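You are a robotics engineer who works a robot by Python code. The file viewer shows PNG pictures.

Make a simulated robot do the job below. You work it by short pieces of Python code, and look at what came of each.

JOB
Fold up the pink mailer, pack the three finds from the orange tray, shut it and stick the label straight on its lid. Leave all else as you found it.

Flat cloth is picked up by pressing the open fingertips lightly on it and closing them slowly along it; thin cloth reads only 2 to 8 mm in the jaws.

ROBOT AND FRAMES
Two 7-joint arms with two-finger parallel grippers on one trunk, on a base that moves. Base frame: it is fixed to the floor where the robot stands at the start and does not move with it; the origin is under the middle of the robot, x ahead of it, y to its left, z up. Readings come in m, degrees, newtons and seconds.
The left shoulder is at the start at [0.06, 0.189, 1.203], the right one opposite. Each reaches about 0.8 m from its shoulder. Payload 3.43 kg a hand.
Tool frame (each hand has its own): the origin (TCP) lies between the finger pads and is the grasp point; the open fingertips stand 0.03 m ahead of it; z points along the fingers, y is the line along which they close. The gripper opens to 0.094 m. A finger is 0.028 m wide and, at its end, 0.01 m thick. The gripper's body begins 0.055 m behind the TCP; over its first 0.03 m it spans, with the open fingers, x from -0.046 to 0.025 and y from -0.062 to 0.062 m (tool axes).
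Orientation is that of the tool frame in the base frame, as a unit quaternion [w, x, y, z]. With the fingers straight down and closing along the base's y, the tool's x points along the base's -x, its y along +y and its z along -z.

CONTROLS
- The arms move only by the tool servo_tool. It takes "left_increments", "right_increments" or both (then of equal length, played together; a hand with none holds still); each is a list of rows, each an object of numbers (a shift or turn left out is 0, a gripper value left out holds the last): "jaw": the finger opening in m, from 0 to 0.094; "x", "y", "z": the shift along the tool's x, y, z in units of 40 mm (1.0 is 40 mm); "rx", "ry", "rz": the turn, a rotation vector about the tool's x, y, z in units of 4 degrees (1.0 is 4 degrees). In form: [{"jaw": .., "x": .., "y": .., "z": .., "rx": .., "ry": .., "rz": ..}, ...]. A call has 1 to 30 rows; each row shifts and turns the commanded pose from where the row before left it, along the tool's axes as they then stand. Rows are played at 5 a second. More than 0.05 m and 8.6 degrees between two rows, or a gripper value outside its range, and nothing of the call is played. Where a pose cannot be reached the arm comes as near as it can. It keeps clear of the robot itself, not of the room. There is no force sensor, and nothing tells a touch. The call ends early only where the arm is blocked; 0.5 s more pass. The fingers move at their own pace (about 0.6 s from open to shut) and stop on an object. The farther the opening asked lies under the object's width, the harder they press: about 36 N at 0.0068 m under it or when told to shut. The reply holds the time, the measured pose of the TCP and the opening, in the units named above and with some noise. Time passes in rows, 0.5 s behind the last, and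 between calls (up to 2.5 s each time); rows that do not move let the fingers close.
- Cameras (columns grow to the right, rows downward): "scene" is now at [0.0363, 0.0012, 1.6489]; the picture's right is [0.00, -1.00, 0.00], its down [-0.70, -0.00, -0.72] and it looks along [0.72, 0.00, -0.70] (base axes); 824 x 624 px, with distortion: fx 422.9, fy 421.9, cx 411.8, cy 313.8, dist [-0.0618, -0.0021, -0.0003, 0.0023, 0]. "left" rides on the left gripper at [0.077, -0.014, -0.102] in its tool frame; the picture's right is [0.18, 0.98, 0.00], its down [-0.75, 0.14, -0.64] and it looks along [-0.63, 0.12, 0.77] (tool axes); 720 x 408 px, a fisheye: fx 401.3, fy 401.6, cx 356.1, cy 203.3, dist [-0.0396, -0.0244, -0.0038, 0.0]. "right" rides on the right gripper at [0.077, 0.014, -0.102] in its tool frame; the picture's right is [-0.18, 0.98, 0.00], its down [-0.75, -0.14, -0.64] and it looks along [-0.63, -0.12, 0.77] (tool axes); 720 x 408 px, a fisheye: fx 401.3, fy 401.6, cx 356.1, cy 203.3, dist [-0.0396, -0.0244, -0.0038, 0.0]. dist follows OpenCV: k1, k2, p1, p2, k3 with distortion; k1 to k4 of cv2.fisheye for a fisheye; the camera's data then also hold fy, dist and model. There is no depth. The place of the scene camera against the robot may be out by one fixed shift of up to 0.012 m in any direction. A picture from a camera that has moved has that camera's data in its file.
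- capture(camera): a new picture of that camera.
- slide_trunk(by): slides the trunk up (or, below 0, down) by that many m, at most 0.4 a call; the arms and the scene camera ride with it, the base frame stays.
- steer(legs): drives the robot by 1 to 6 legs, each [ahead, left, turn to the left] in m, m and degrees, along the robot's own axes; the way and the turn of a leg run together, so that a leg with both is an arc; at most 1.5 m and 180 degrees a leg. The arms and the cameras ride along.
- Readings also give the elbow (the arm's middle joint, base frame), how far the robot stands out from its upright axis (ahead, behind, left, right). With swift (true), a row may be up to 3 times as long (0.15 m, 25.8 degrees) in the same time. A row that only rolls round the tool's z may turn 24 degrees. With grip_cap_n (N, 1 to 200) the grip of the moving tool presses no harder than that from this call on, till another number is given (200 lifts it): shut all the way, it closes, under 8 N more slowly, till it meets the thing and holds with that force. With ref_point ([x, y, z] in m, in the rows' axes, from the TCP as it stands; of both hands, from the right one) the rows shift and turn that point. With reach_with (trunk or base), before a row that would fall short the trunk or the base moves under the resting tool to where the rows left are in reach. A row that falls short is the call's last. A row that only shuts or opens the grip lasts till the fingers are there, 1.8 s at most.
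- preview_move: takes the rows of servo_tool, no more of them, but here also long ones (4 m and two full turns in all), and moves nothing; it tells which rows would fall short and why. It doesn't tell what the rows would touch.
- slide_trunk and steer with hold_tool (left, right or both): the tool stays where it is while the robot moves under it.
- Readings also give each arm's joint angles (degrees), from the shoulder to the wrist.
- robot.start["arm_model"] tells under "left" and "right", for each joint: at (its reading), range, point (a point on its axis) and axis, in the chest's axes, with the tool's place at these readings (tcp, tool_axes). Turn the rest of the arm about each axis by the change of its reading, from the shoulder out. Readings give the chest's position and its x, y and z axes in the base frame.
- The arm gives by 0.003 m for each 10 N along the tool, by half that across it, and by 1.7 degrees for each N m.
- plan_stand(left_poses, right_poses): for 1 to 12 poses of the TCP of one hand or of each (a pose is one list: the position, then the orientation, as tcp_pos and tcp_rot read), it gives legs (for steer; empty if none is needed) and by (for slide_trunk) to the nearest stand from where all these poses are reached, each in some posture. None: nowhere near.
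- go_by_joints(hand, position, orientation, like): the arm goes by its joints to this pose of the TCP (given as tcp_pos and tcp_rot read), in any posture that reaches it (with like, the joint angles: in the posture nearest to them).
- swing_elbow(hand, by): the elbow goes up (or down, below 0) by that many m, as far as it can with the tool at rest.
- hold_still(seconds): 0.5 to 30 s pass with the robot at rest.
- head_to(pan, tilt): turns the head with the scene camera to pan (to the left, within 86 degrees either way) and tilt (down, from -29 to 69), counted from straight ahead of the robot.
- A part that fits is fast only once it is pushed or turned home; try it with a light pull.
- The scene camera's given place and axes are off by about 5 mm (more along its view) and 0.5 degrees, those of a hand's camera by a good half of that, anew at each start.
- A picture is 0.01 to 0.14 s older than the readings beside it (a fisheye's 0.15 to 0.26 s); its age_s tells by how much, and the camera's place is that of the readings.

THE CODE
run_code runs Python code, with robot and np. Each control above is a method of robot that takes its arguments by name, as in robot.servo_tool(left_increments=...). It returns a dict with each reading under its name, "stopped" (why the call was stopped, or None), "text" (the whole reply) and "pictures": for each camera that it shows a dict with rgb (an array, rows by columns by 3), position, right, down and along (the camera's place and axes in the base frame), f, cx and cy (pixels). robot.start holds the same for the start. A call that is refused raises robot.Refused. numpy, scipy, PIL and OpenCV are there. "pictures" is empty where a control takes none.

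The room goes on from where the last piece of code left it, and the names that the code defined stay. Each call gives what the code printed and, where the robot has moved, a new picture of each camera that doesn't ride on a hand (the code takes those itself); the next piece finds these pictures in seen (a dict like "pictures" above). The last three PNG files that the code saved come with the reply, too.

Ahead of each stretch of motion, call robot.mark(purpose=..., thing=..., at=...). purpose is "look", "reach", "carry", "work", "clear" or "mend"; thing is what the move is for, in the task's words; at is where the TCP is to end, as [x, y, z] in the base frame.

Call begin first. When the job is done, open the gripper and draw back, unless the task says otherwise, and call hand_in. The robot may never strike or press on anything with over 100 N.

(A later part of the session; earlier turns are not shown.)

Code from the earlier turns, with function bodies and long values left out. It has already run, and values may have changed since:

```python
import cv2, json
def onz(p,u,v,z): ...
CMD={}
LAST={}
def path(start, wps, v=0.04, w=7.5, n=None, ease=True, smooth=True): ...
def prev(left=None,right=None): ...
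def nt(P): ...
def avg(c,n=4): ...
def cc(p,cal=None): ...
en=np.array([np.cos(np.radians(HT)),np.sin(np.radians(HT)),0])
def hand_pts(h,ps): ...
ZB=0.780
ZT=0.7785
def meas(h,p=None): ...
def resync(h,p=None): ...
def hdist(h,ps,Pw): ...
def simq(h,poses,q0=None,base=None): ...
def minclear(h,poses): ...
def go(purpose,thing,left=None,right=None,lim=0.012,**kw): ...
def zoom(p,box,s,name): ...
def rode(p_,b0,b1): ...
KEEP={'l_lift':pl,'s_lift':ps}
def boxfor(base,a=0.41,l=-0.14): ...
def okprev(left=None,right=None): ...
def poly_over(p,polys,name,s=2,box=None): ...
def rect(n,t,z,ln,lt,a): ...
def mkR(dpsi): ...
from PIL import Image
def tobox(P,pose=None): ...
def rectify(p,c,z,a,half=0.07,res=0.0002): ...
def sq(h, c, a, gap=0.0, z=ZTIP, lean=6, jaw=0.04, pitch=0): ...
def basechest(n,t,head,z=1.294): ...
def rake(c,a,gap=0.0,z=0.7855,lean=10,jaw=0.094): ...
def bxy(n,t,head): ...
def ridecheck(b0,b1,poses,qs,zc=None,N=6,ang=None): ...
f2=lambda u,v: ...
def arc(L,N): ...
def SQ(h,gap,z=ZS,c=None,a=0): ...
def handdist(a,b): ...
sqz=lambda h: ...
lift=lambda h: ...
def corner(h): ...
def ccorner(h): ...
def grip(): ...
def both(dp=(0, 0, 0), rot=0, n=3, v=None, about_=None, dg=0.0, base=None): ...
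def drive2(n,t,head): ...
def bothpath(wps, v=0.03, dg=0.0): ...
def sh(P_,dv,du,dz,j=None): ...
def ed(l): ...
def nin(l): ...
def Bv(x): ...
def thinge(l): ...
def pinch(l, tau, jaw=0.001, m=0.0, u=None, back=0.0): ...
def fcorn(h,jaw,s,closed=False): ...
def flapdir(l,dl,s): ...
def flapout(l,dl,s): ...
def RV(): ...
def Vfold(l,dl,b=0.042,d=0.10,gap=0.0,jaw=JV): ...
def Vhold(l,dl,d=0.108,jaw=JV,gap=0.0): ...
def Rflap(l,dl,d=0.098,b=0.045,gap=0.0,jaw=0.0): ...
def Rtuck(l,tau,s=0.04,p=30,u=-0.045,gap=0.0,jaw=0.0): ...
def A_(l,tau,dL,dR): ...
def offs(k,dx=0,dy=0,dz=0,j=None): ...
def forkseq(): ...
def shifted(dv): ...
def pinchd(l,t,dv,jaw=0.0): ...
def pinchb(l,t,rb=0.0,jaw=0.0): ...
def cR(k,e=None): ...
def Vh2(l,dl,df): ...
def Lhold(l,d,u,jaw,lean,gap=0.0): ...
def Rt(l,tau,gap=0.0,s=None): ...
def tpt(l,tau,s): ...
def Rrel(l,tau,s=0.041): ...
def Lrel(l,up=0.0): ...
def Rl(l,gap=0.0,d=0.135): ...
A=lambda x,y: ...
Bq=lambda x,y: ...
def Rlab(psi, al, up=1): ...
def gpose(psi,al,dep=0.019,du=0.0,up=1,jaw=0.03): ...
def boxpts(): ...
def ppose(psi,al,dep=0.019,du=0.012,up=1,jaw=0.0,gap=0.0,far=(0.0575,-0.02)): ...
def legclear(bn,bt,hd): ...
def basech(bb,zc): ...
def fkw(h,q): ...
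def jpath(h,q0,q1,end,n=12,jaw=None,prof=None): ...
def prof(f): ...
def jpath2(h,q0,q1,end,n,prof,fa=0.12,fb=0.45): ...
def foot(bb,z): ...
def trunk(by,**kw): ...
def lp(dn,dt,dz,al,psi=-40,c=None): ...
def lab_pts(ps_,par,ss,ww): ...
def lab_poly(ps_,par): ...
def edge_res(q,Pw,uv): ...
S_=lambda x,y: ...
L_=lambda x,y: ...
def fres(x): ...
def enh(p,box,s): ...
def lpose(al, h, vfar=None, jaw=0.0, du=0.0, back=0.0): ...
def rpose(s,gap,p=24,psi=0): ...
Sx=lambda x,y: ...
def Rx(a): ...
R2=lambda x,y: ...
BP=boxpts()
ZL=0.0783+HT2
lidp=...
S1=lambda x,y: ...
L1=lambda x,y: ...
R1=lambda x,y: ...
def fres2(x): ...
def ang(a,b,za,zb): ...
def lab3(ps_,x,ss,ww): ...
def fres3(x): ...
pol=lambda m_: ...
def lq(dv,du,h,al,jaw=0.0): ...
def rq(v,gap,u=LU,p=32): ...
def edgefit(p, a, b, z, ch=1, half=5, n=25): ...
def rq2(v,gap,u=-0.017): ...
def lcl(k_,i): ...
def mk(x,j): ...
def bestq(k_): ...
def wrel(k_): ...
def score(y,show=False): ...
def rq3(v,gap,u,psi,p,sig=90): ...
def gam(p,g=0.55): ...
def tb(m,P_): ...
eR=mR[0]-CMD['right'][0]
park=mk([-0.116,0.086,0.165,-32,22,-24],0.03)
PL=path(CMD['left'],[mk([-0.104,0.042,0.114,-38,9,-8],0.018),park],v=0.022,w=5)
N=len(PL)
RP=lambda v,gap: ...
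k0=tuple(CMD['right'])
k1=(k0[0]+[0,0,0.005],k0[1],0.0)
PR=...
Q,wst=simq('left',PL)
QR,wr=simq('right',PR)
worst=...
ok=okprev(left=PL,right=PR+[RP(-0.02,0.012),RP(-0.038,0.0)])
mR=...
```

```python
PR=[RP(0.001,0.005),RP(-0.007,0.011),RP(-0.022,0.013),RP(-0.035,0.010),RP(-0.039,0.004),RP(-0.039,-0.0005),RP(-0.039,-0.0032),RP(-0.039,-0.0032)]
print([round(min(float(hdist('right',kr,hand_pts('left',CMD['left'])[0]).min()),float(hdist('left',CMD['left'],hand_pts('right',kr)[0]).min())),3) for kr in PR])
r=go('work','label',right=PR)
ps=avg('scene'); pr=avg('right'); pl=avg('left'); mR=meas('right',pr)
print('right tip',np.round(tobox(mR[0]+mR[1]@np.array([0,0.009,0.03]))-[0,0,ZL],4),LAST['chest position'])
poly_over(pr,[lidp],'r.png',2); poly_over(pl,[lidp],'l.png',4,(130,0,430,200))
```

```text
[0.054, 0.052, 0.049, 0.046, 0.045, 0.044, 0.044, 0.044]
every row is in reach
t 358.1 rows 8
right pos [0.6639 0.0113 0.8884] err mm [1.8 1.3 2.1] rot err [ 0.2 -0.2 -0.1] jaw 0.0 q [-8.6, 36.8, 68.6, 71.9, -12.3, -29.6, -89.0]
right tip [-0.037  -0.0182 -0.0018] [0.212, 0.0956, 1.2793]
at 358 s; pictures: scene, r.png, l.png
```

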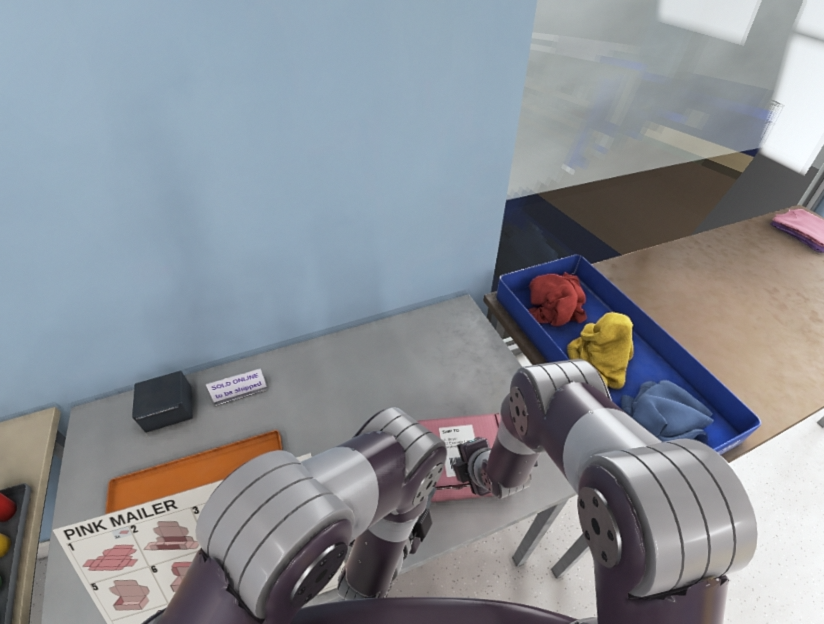

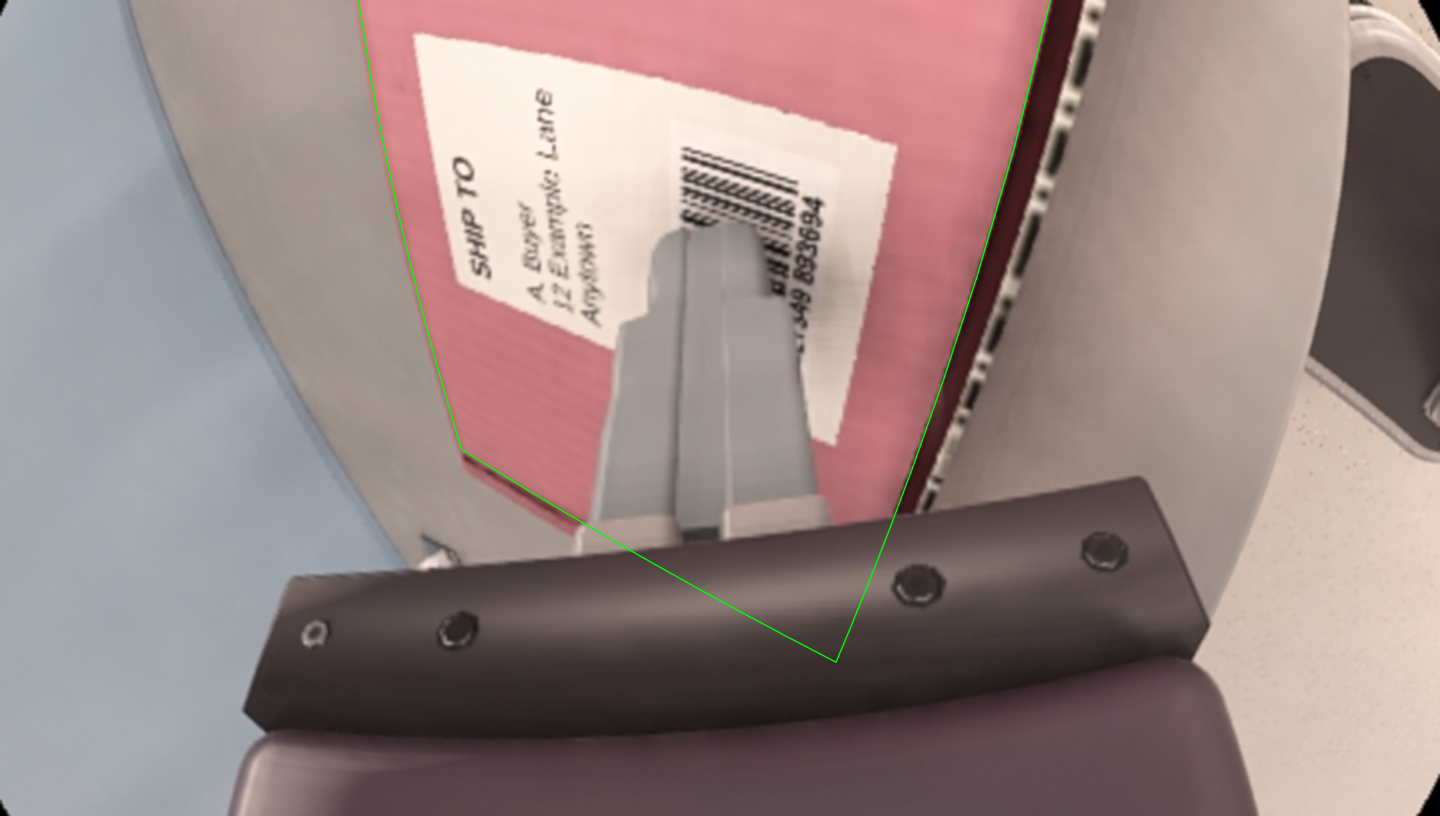

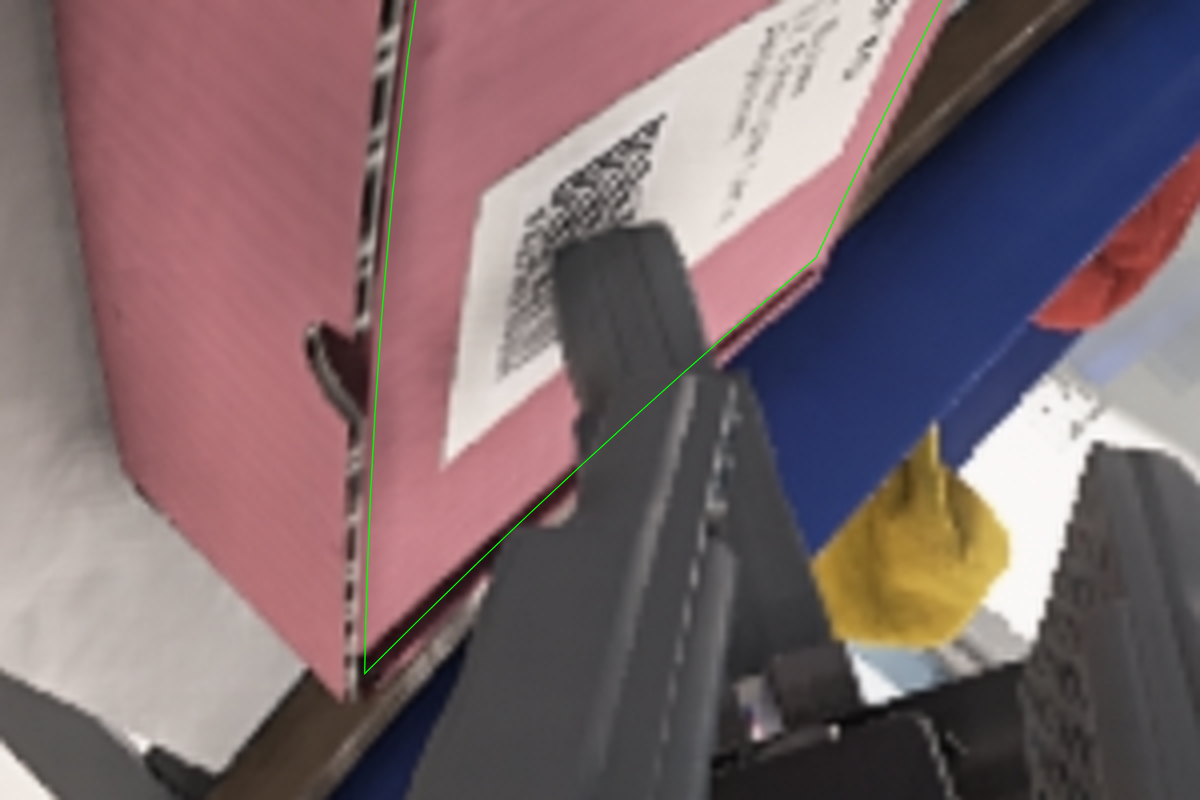

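```python
k0=RP(-0.039,-0.0055)
PR=[RP(-0.039,-0.0055),k0]
r=go('work','label',right=PR); mR=meas('right'); print('right tip',np.round(tobox(mR[0]+mR[1]@np.array([0,0.009,0.03]))-[0,0,ZL],4))
up1=RP(-0.039,0.02); fin=rq3(-0.06,0.115,-0.105,8,32,98); fin=(fin[0],fin[1],0.08)
PR=[RP(-0.039,0.003)]+path(RP(-0.039,0.003),[up1,fin],v=0.035,w=6)
kl=mk([-0.117,0.092,0.180,-32,24,-27],0.075)
PL=[tuple(CMD['left'])]*2+path(CMD['left'],[kl],n=len(PR)-2)
worst=9
for k_,kr in zip(PL,PR):
    a1=min(float(hdist('right',kr,hand_pts('left',k_)[0]).min()),float(hdist('left',k_,hand_pts('right',kr)[0]).min())); a2=min(minclear('left',[k_]).values()); a3=min(minclear('right',[kr]).values()); worst=min(worst,a1,a2,a3)
    print('stand',round(a2,3),'L-box',round(float(hdist('left',k_,BP).min()),3),'R-L',round(a1,3),'R-box',round(float(hdist('right',kr,BP).min()),3),'R room',round(a3,3),round(kr[2],3))
if worst>0.028:
    r=go('clear','label',left=PL,right=PR)
    ps=avg('scene',8); pr=avg('right',6); pl=avg('left',6)
    poly_over(pr,[],'r.png',2); poly_over(pl,[],'l.png',2); zoom(ps,(370,380,550,520),7,'s.png')
```

```text
every row is in reach
t 358.6 rows 2
right pos [0.6639 0.0113 0.888 ] err mm [1.8 1.3 4. ] rot err [ 0.1 -0.3 -0. ] jaw 0.0 q [-8.6, 37.1, 68.5, 71.6, -12.3, -29.6, -89.1]
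right tip [-0.037  -0.0182 -0.0021]
stand 0.036 L-box 0.052 R-L 0.045 R-box 0.003 R room 0.086 0.0
stand 0.036 L-box 0.052 R-L 0.045 R-box 0.019 R room 0.102 0.0
stand 0.036 L-box 0.053 R-L 0.054 R-box 0.04 R room 0.123 0.018
stand 0.037 L-box 0.053 R-L 0.075 R-box 0.059 R room 0.142 0.036
stand 0.037 L-box 0.055 R-L 0.103 R-box 0.075 R room 0.159 0.054
stand 0.038 L-box 0.056 R-L 0.137 R-box 0.089 R room 0.172 0.072
stand 0.038 L-box 0.057 R-L 0.153 R-box 0.094 R room 0.177 0.08
every row is in reach
t 360.6 rows 7
left pos [0.5765 0.1113 0.9605] err mm [0.7 0.1 0.5] rot err [ 0.1  0.1 -0.3] jaw 0.0751 q [-38.0, 48.5, 58.9, 98.0, 10.2, -91.0, -58.3]
right pos [ 0.654  -0.0768  1.0048] err mm [0.5 0.4 0.3] rot err [0.  0.  0.1] jaw 0.0799 q [6.5, 11.0, 64.3, 95.9, -26.2, -24.1, -82.9]
at 361 s; pictures: scene, r.png, l.png, s.png
```

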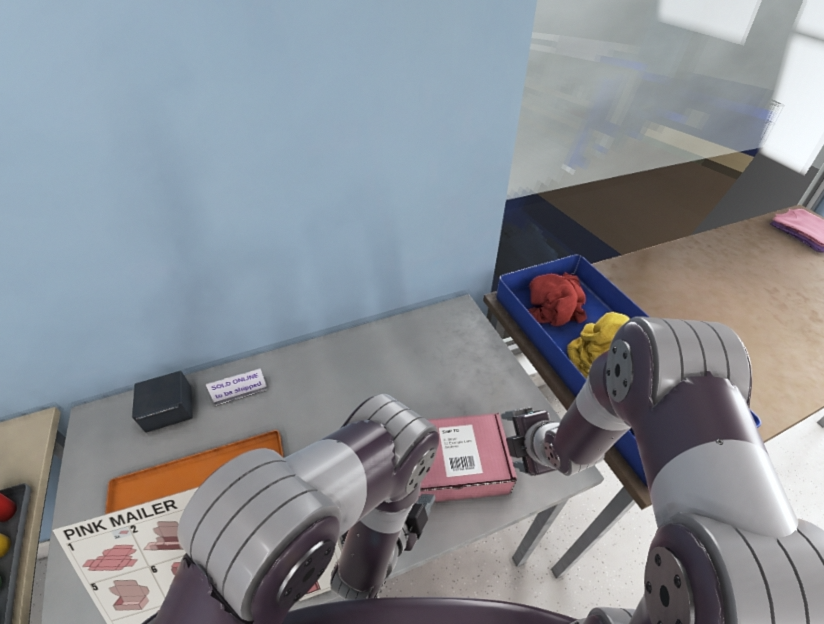

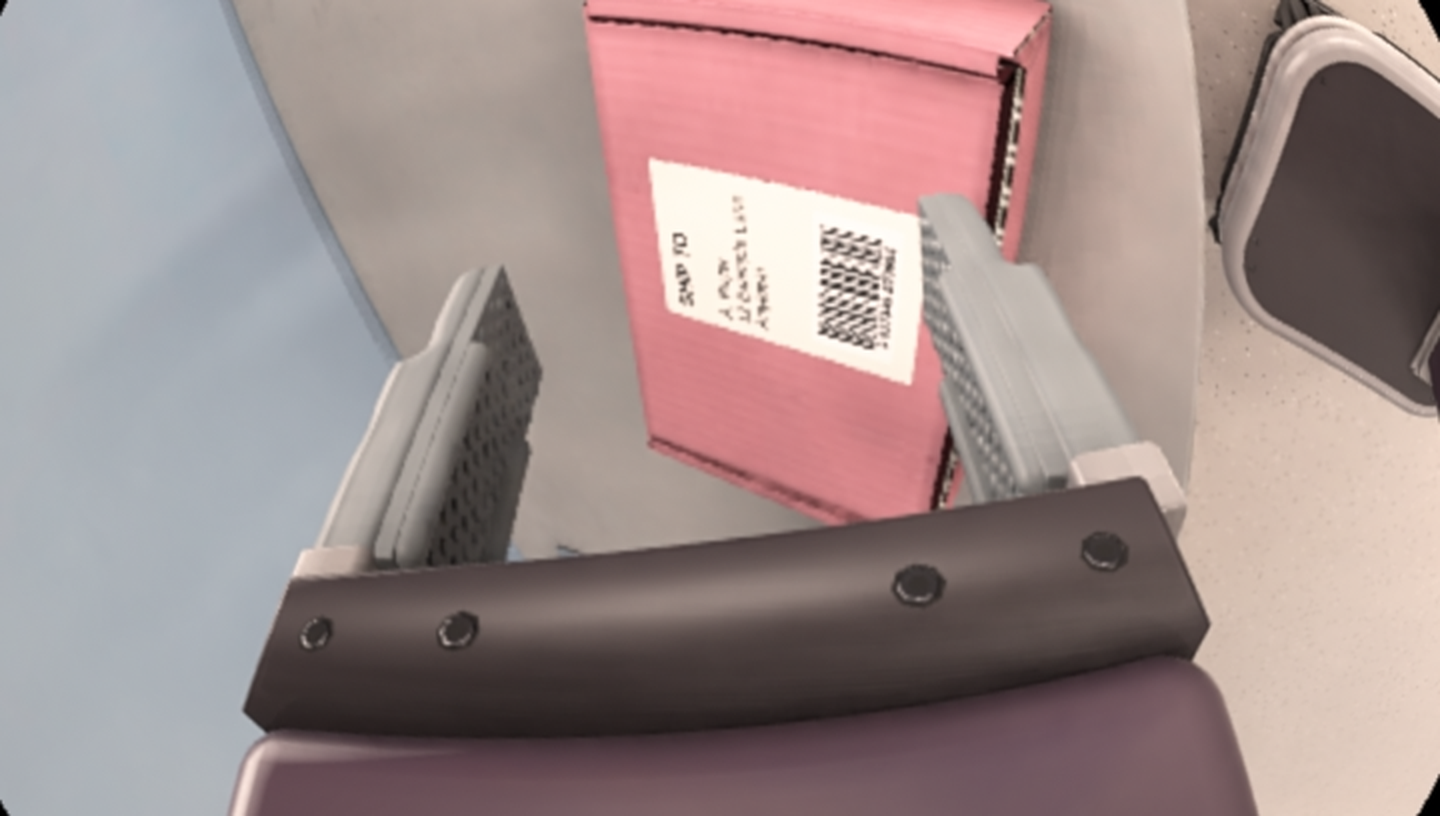

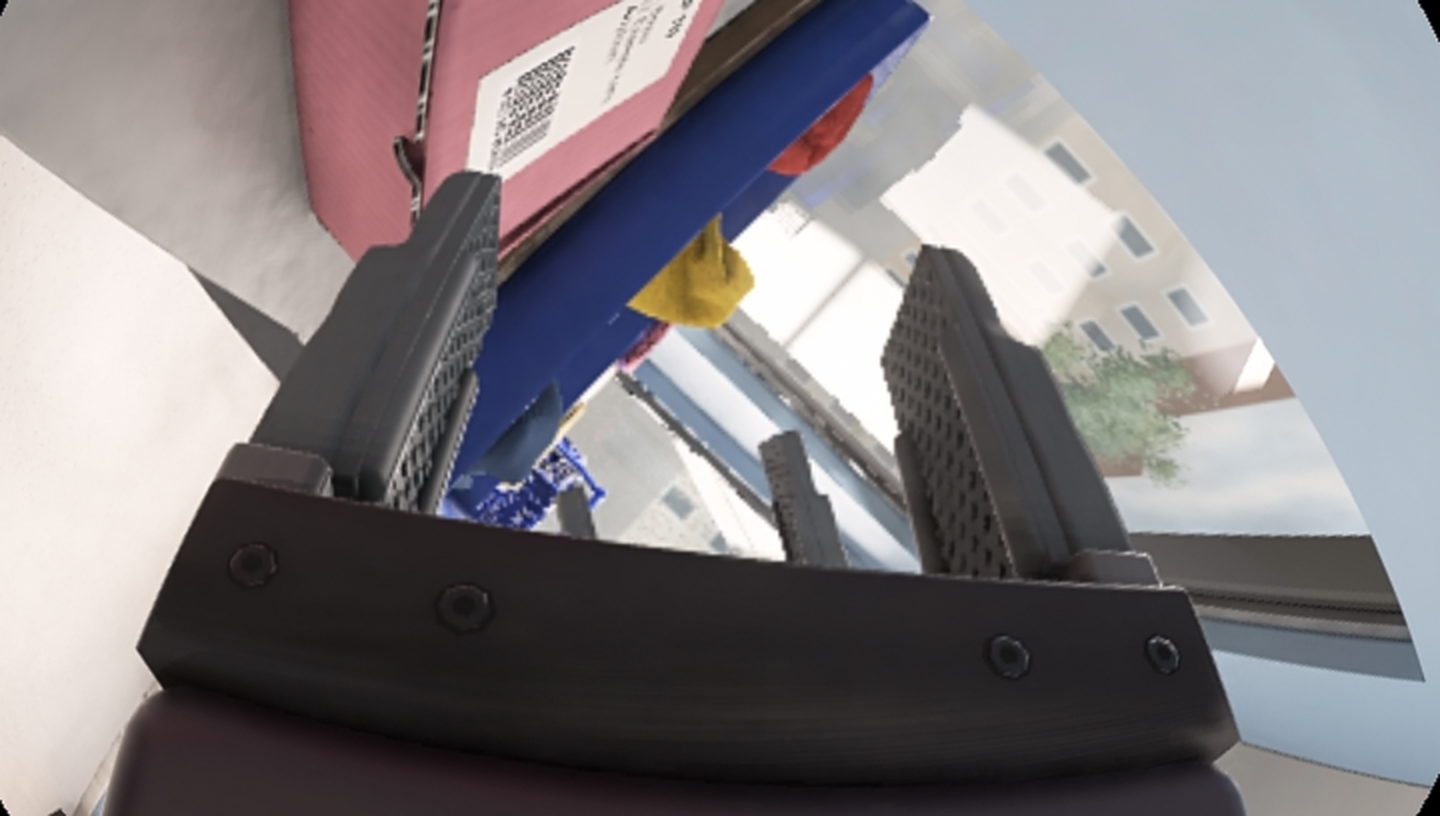

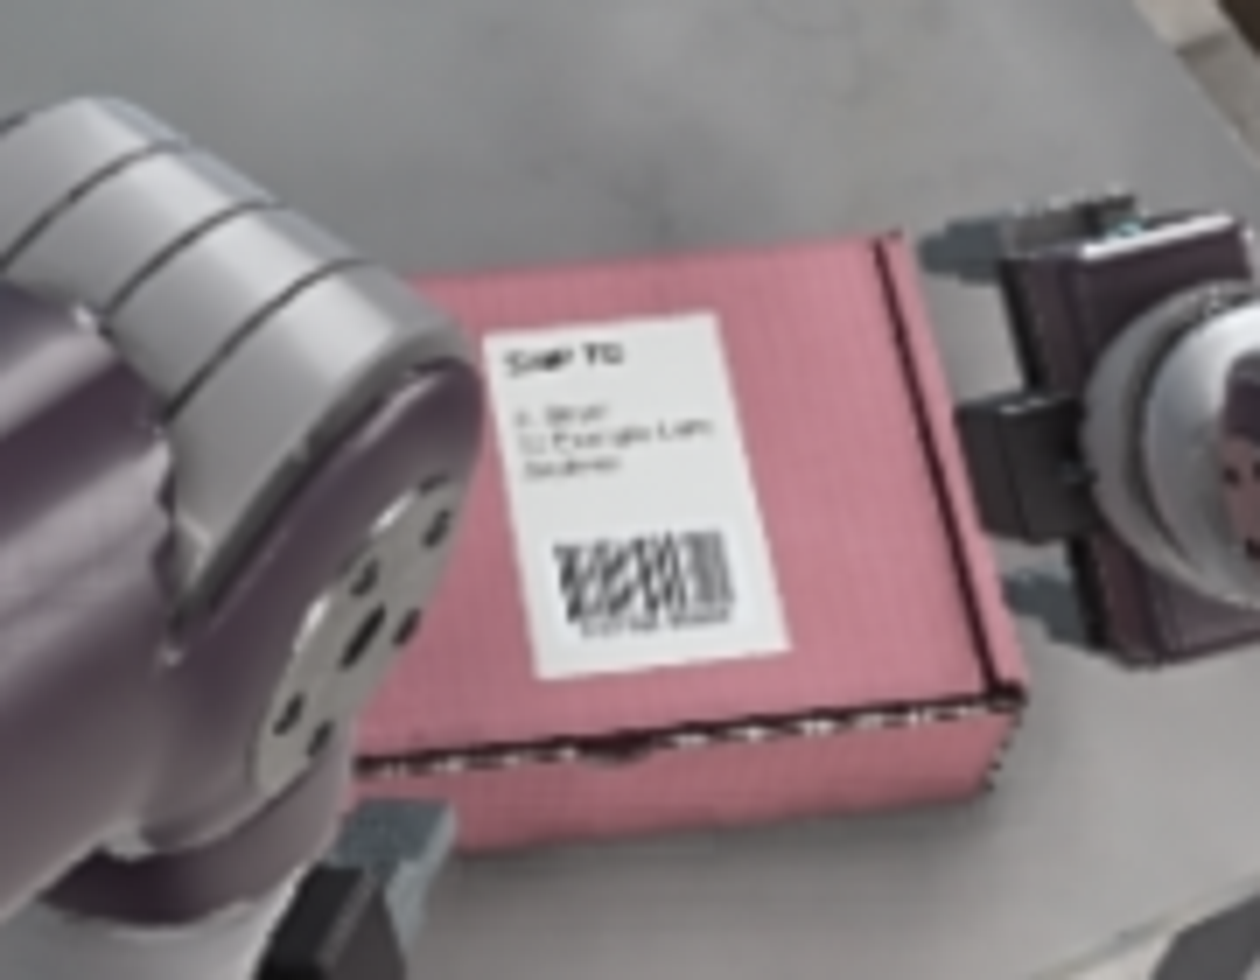

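```python
zl_=ZB+ZL
print('label far',edgefit(pr,R2(651,168),R2(668,300),zl_,half=4))
print('label right',edgefit(pr,R2(660,160),R2(905,213),zl_,half=4))
print('label left',edgefit(pr,R2(680,314),R2(900,379),zl_,half=4))
print('lid back',edgefit(pr,R2(590,40),R2(646,425),zl_,ch=(1,-1,0),half=4))
print('lid right gap',edgefit(pr,R2(600,17),R2(985,74),zl_,ch=0,half=4))
b0=np.array(LAST['robot x, y, heading']); d_=-0.10*en; b1=b0+np.r_[d_[:2],0]
print([round(min(minclear('left',[rode(CMD['left'],b0,b0+(b1-b0)*f)]).values()),3) for f in np.linspace(0,1,5)],[round(min(minclear('right',[rode(CMD['right'],b0,b0+(b1-b0)*f)]).values()),3) for f in np.linspace(0,1,5)])
KEEP['r_done']=pr; KEEP['l_done']=pl; KEEP['s_done']=ps
robot.mark(purpose='clear',thing='pink mailer',at=list(map(float,rode(CMD['left'],b0,b1)[0])))
bn=nt([b1[0],b1[1],0]); r=drive2(bn[0],bn[1],b0[2])
ps=avg('scene',8); pr=avg('right',6); pl=avg('left',6)
print('hand-box',[round(float(hdist(h,CMD[h],BP).min()),3) for h in ('left','right')])
Image.fromarray(ps['rgb']).resize((1648,1248),Image.LANCZOS).save('s.png'); poly_over(pr,[],'r.png',2); poly_over(pl,[],'l.png',2)
```

```text
label far ([0.0557, -0.0177], np.float64(0.34), 0.22)
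label right ([0.0002, -0.0564], np.float64(1.3), 0.17)
label left ([-0.0028, 0.0192], np.float64(1.85), 0.23)
lid back ([0.0788, 0.0006], np.float64(0.0), 0.14)
lid right gap ([-0.0005, -0.1132], np.float64(0.09), 0.14)
[0.038, 0.057, 0.078, 0.099, 0.12] [0.177, 0.177, 0.177, 0.179, 0.184]
stopped None base [ 0.1275 -0.0047  0.    ] -21.150000000000002 chest z 1.2791 1.279
left pos [0.4833 0.0676 0.9613] err mm [-4.2  4.   1.3] rot err [ 0.2 -0.1 -0.3] jaw 0.0751 q [-38.2, 48.5, 59.0, 98.0, 10.3, -91.0, -58.3]
right pos [ 0.5604 -0.1185  1.0045] err mm [-4.8  6.3 -0. ] rot err [ 0.1 -0.2  0. ] jaw 0.0799 q [6.5, 10.9, 64.5, 96.0, -26.0, -24.1, -83.1]
hand-box [0.135, 0.142]
at 362 s; pictures: scene, s.png, r.png, l.png
```

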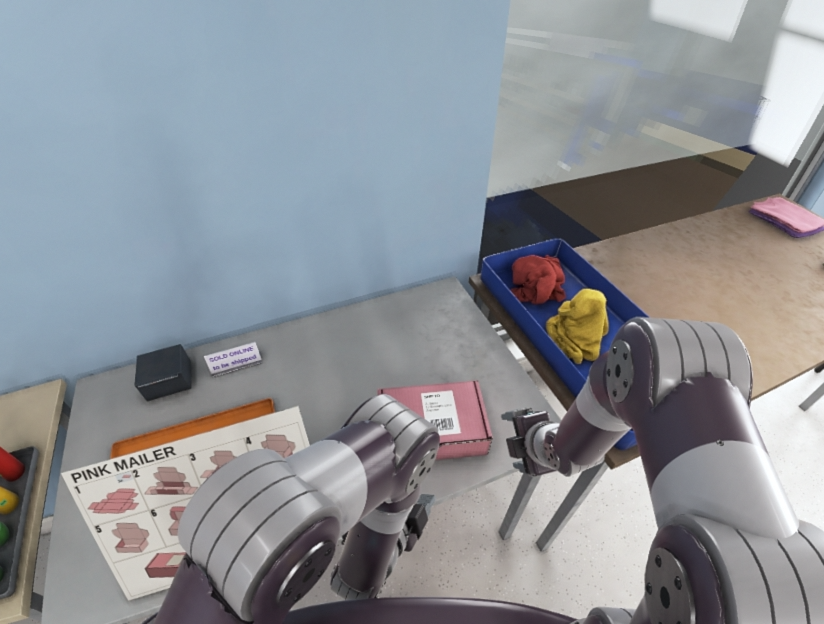

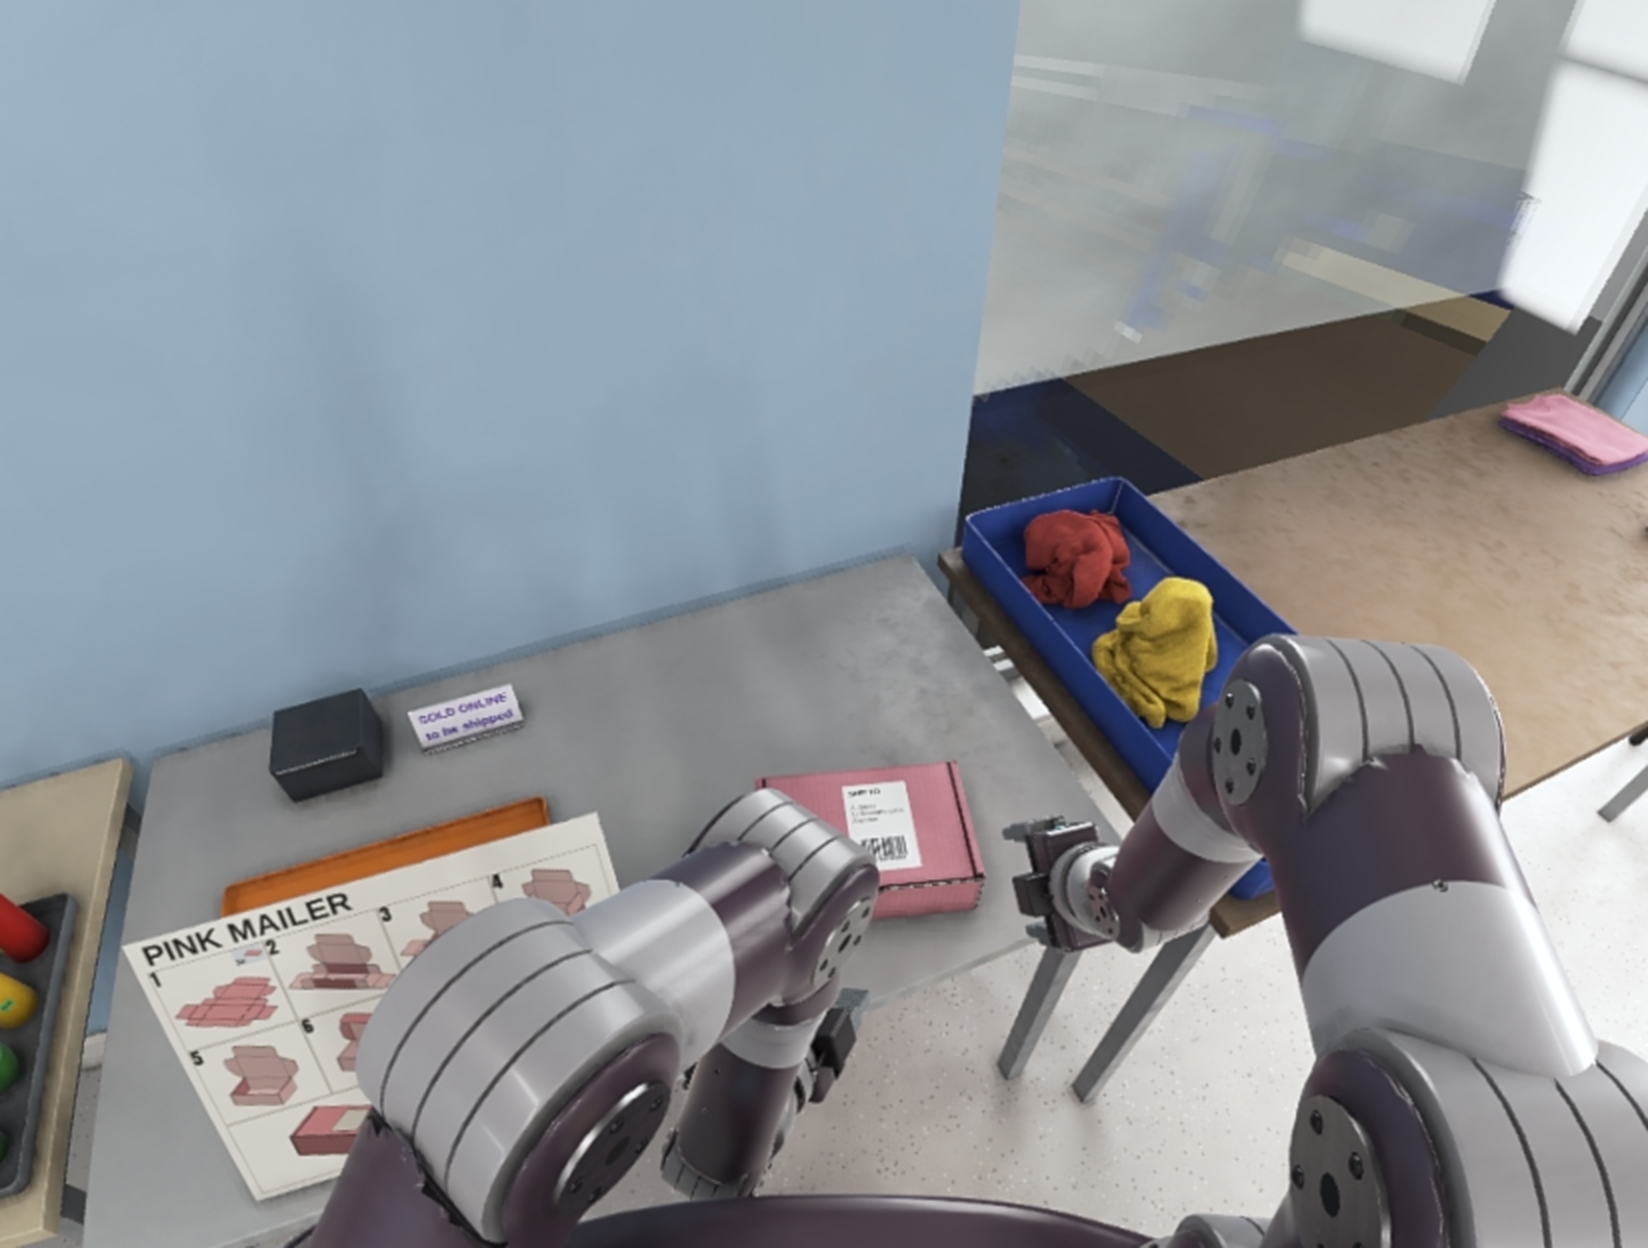

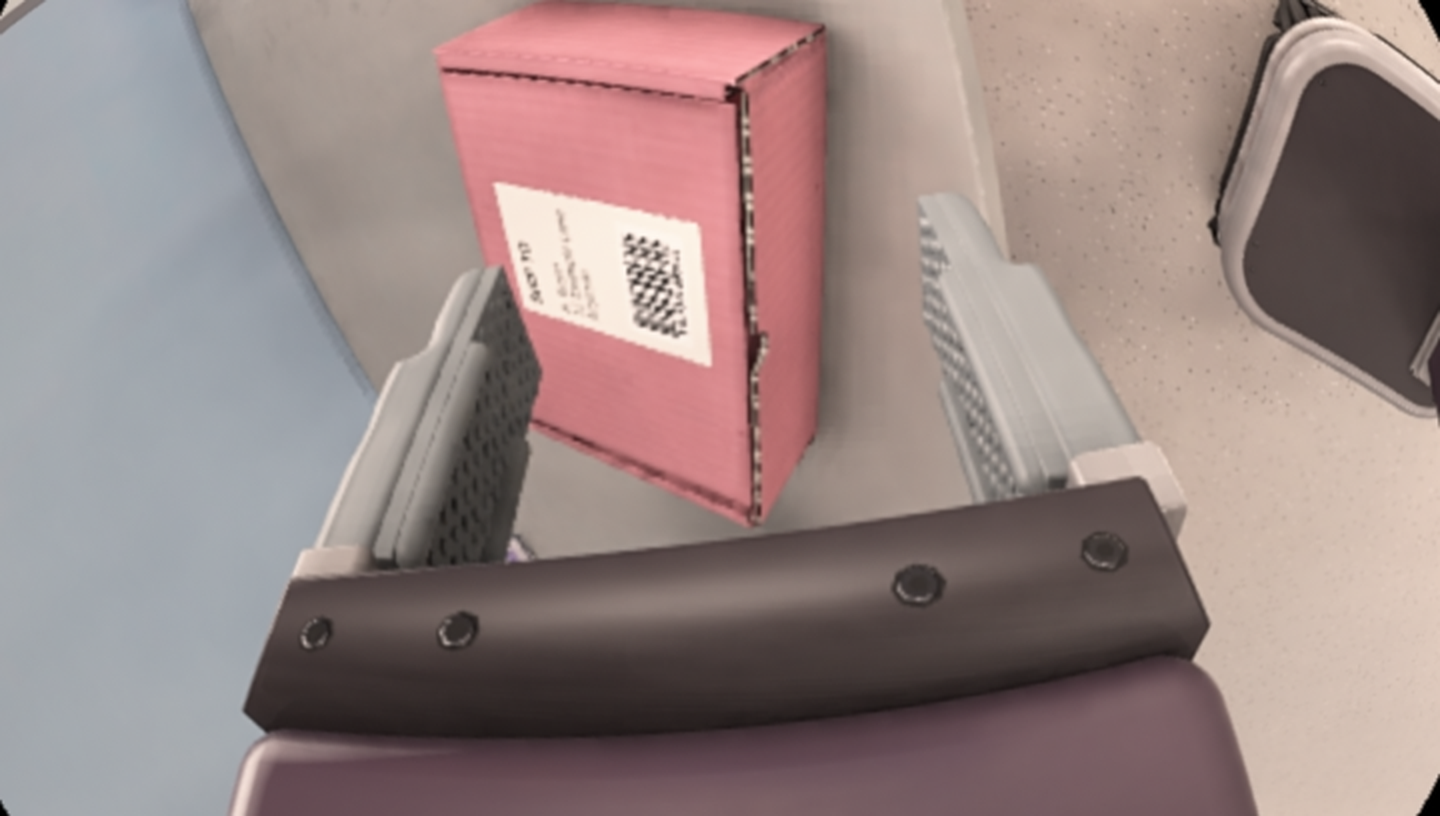

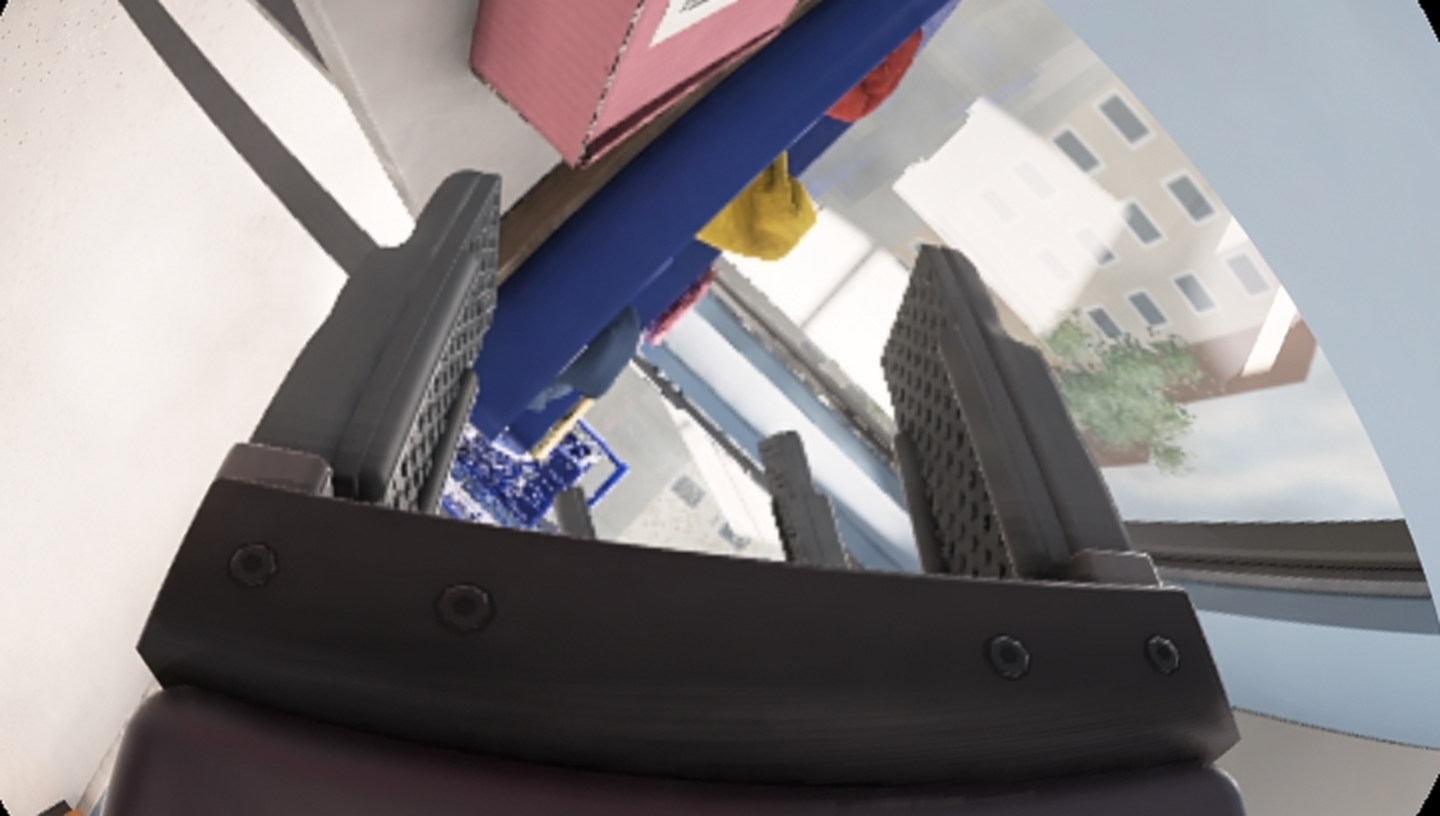

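```python
q0_=cc(dict(robot.start['pictures']['scene'],cam='scene')); qn=cc(ps); qp=cc(dict(KEEP['s_P1'],cam='scene'))
for nm,qa_,a,b,z in (('stand top-left',q0_,(62,811),(123,945),1.0475),('bin back-left',q0_,(893,430),(967,517),0.88),('bin back-right',q0_,(1043,396),(1121,478),0.88),('tray back-right',qp,(892,858),(545,797),0.797),('tray back-left',qp,(570,849),(225,888),0.797),('dispenser foot right',qp,(756,785),(383,775),ZT),('sign right',qp,(902,729),(514,685),0.82)):
    A1=nt(onz(qa_,*R2(*a),z)); A2=nt(onz(qn,*R2(*b),z)); print(nm,np.round(A1[:2],3),np.round(A2[:2],3),'moved cm',round(100*np.linalg.norm(A1-A2),1))
qr_=cc(pr); print('label corners',[np.round(tobox(onz(qr_,*R2(*p_),zl_))[:2],4).tolist() for p_ in ((494,182),(700,224),(712,366))])
print('label front',edgefit(pr,R2(701,232),R2(711,358),zl_,half=4),'label right',edgefit(pr,R2(502,184),R2(692,222),zl_,half=4),'lid right',edgefit(pr,R2(452,70),R2(720,98),zl_,ch=0,half=3))
zoom(pr,(200,0,430,280),4,'r.png')
```

```text
stand top-left [0.662 0.433] [0.668 0.442] moved cm 1.1
bin back-left [ 1.127 -0.641] [ 1.116 -0.639] moved cm 1.1
bin back-right [ 1.117 -0.94 ] [ 1.115 -0.943] moved cm 0.3
tray back-right [0.892 0.129] [0.884 0.097] moved cm 3.3
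tray back-left [0.905 0.532] [0.893 0.496] moved cm 3.9
dispenser foot right [1.015 0.305] [1.017 0.306] moved cm 0.3
sign right [1.077 0.106] [1.077 0.107] moved cm 0.1
label corners [[0.0541, -0.0544], [-0.0643, -0.0583], [-0.0643, 0.0171]]
label front ([-0.0641, -0.021], np.float64(0.36), 0.16) label right ([-0.006, -0.0563], np.float64(1.64), 0.22) lid right ([-0.0051, -0.1138], np.float64(0.58), 0.19)
at 362 s; pictures: r.png
```

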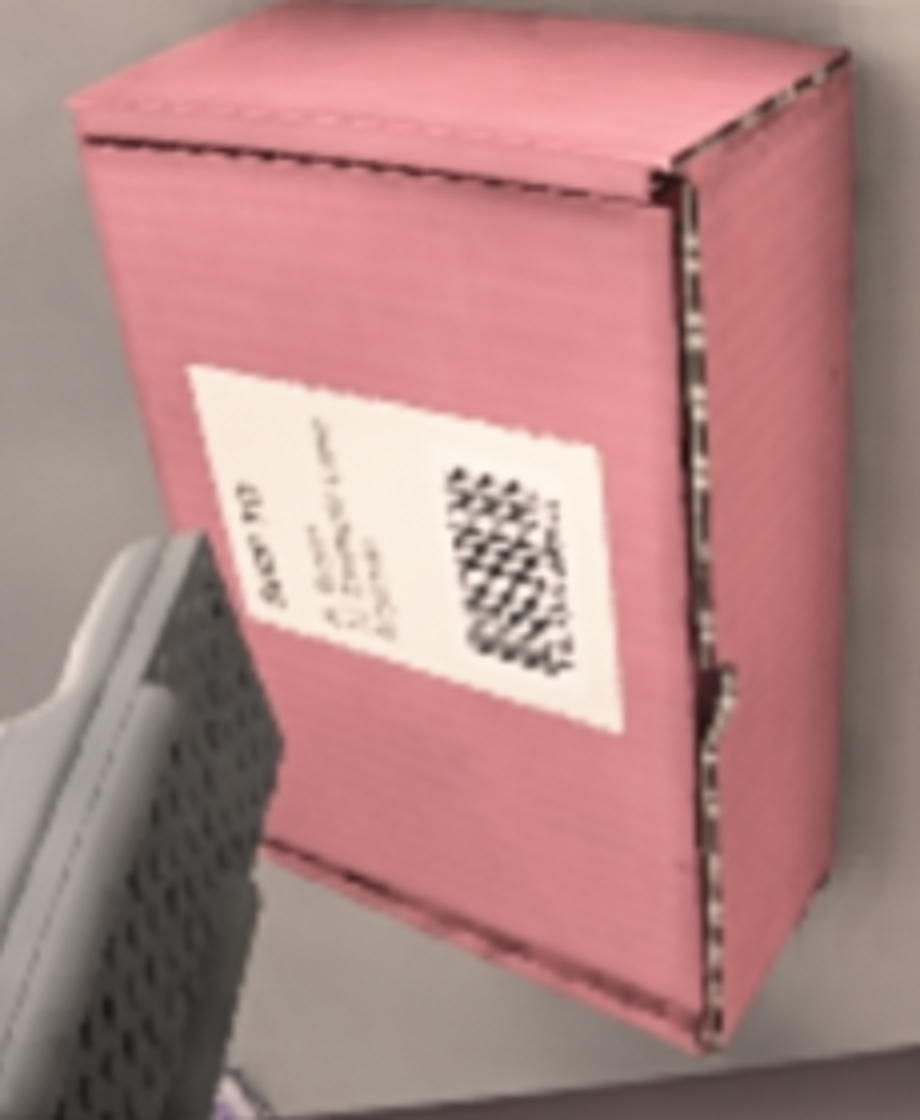

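```python
names=['s_lift','s_low','s_park','s_P1','s_tile','s_two','s_box','s_lab1']
ims=[]
for k in names:
    p_=dict(KEEP[k],cam='scene'); a=rectify(cc(p_),(0.82,0.32),0.797,0,half=0.28,res=0.0008)[200:500].copy()
    for t_ in (0.13,0.53): x=int((0.32+0.28-t_)/0.0008); a[:,x]=(0,255,0)
    for n_ in (0.735,0.90): y=int((0.82+0.28-n_)/0.0008)-200; a[y,:]=(0,255,0)
    cv2.putText(a,k,(5,20),0,0.7,(255,255,0),2); ims.append(a)
Image.fromarray(np.vstack([np.hstack(ims[i:i+2]) for i in range(0,8,2)])).save('t.png')
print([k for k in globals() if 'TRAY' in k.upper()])
```

```text
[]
at 362 s; pictures: t.png
```

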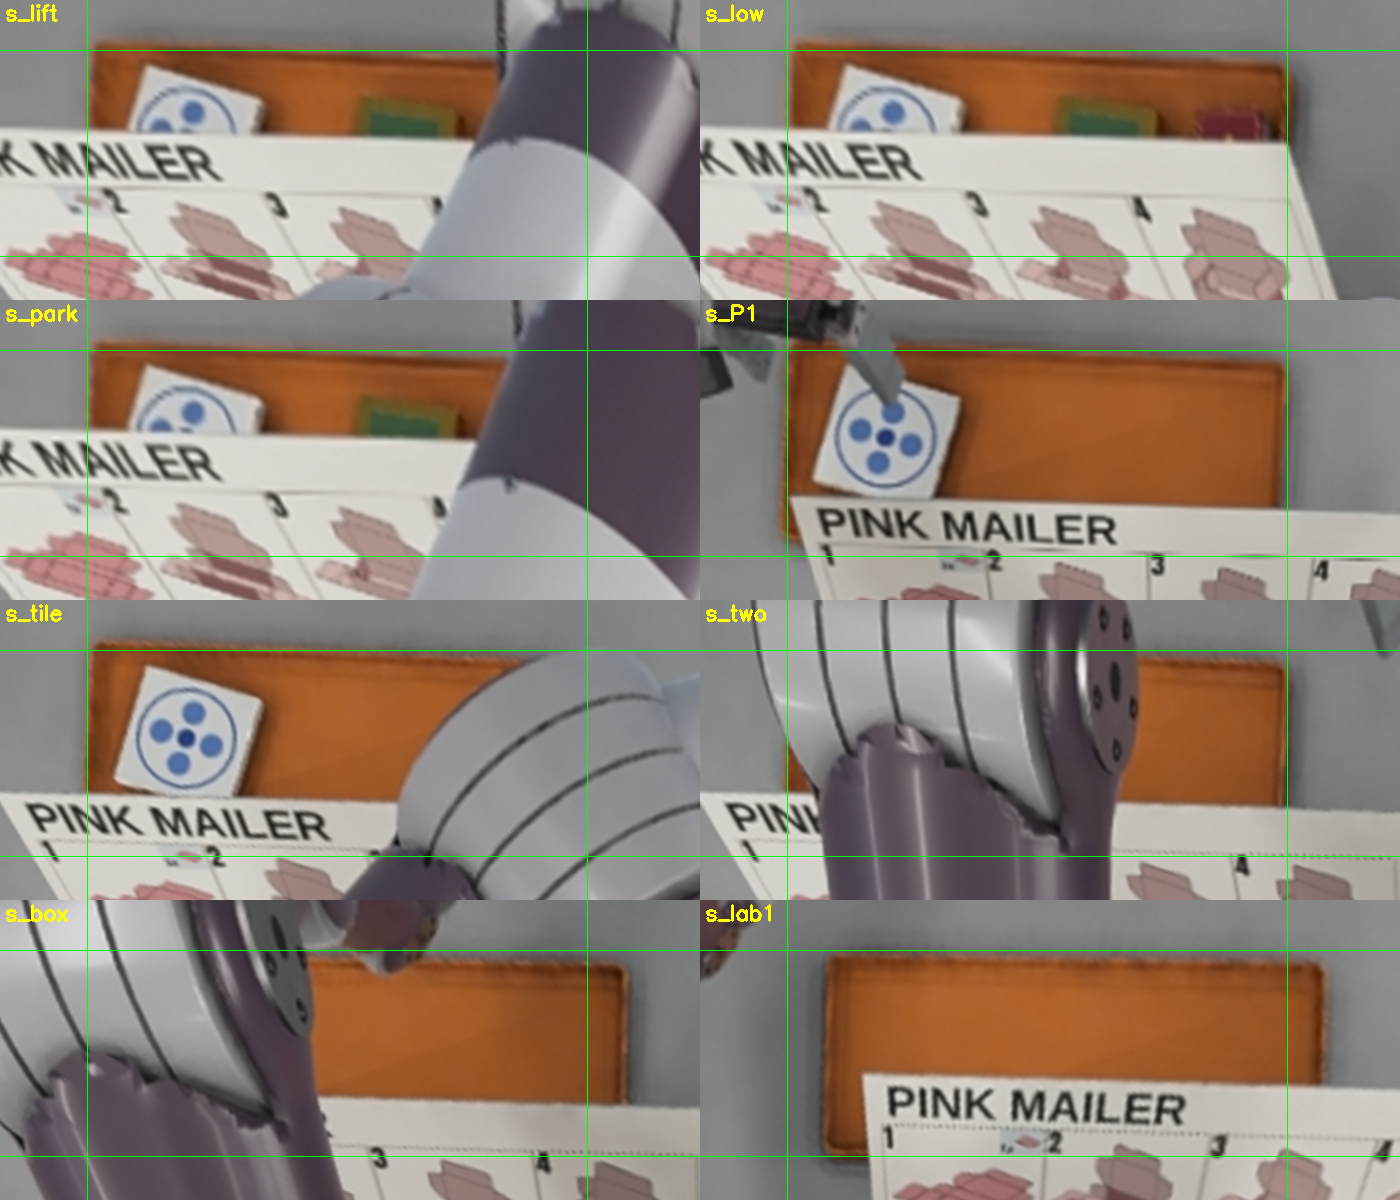

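Request:
hand_in()

```text
Handed in.
```

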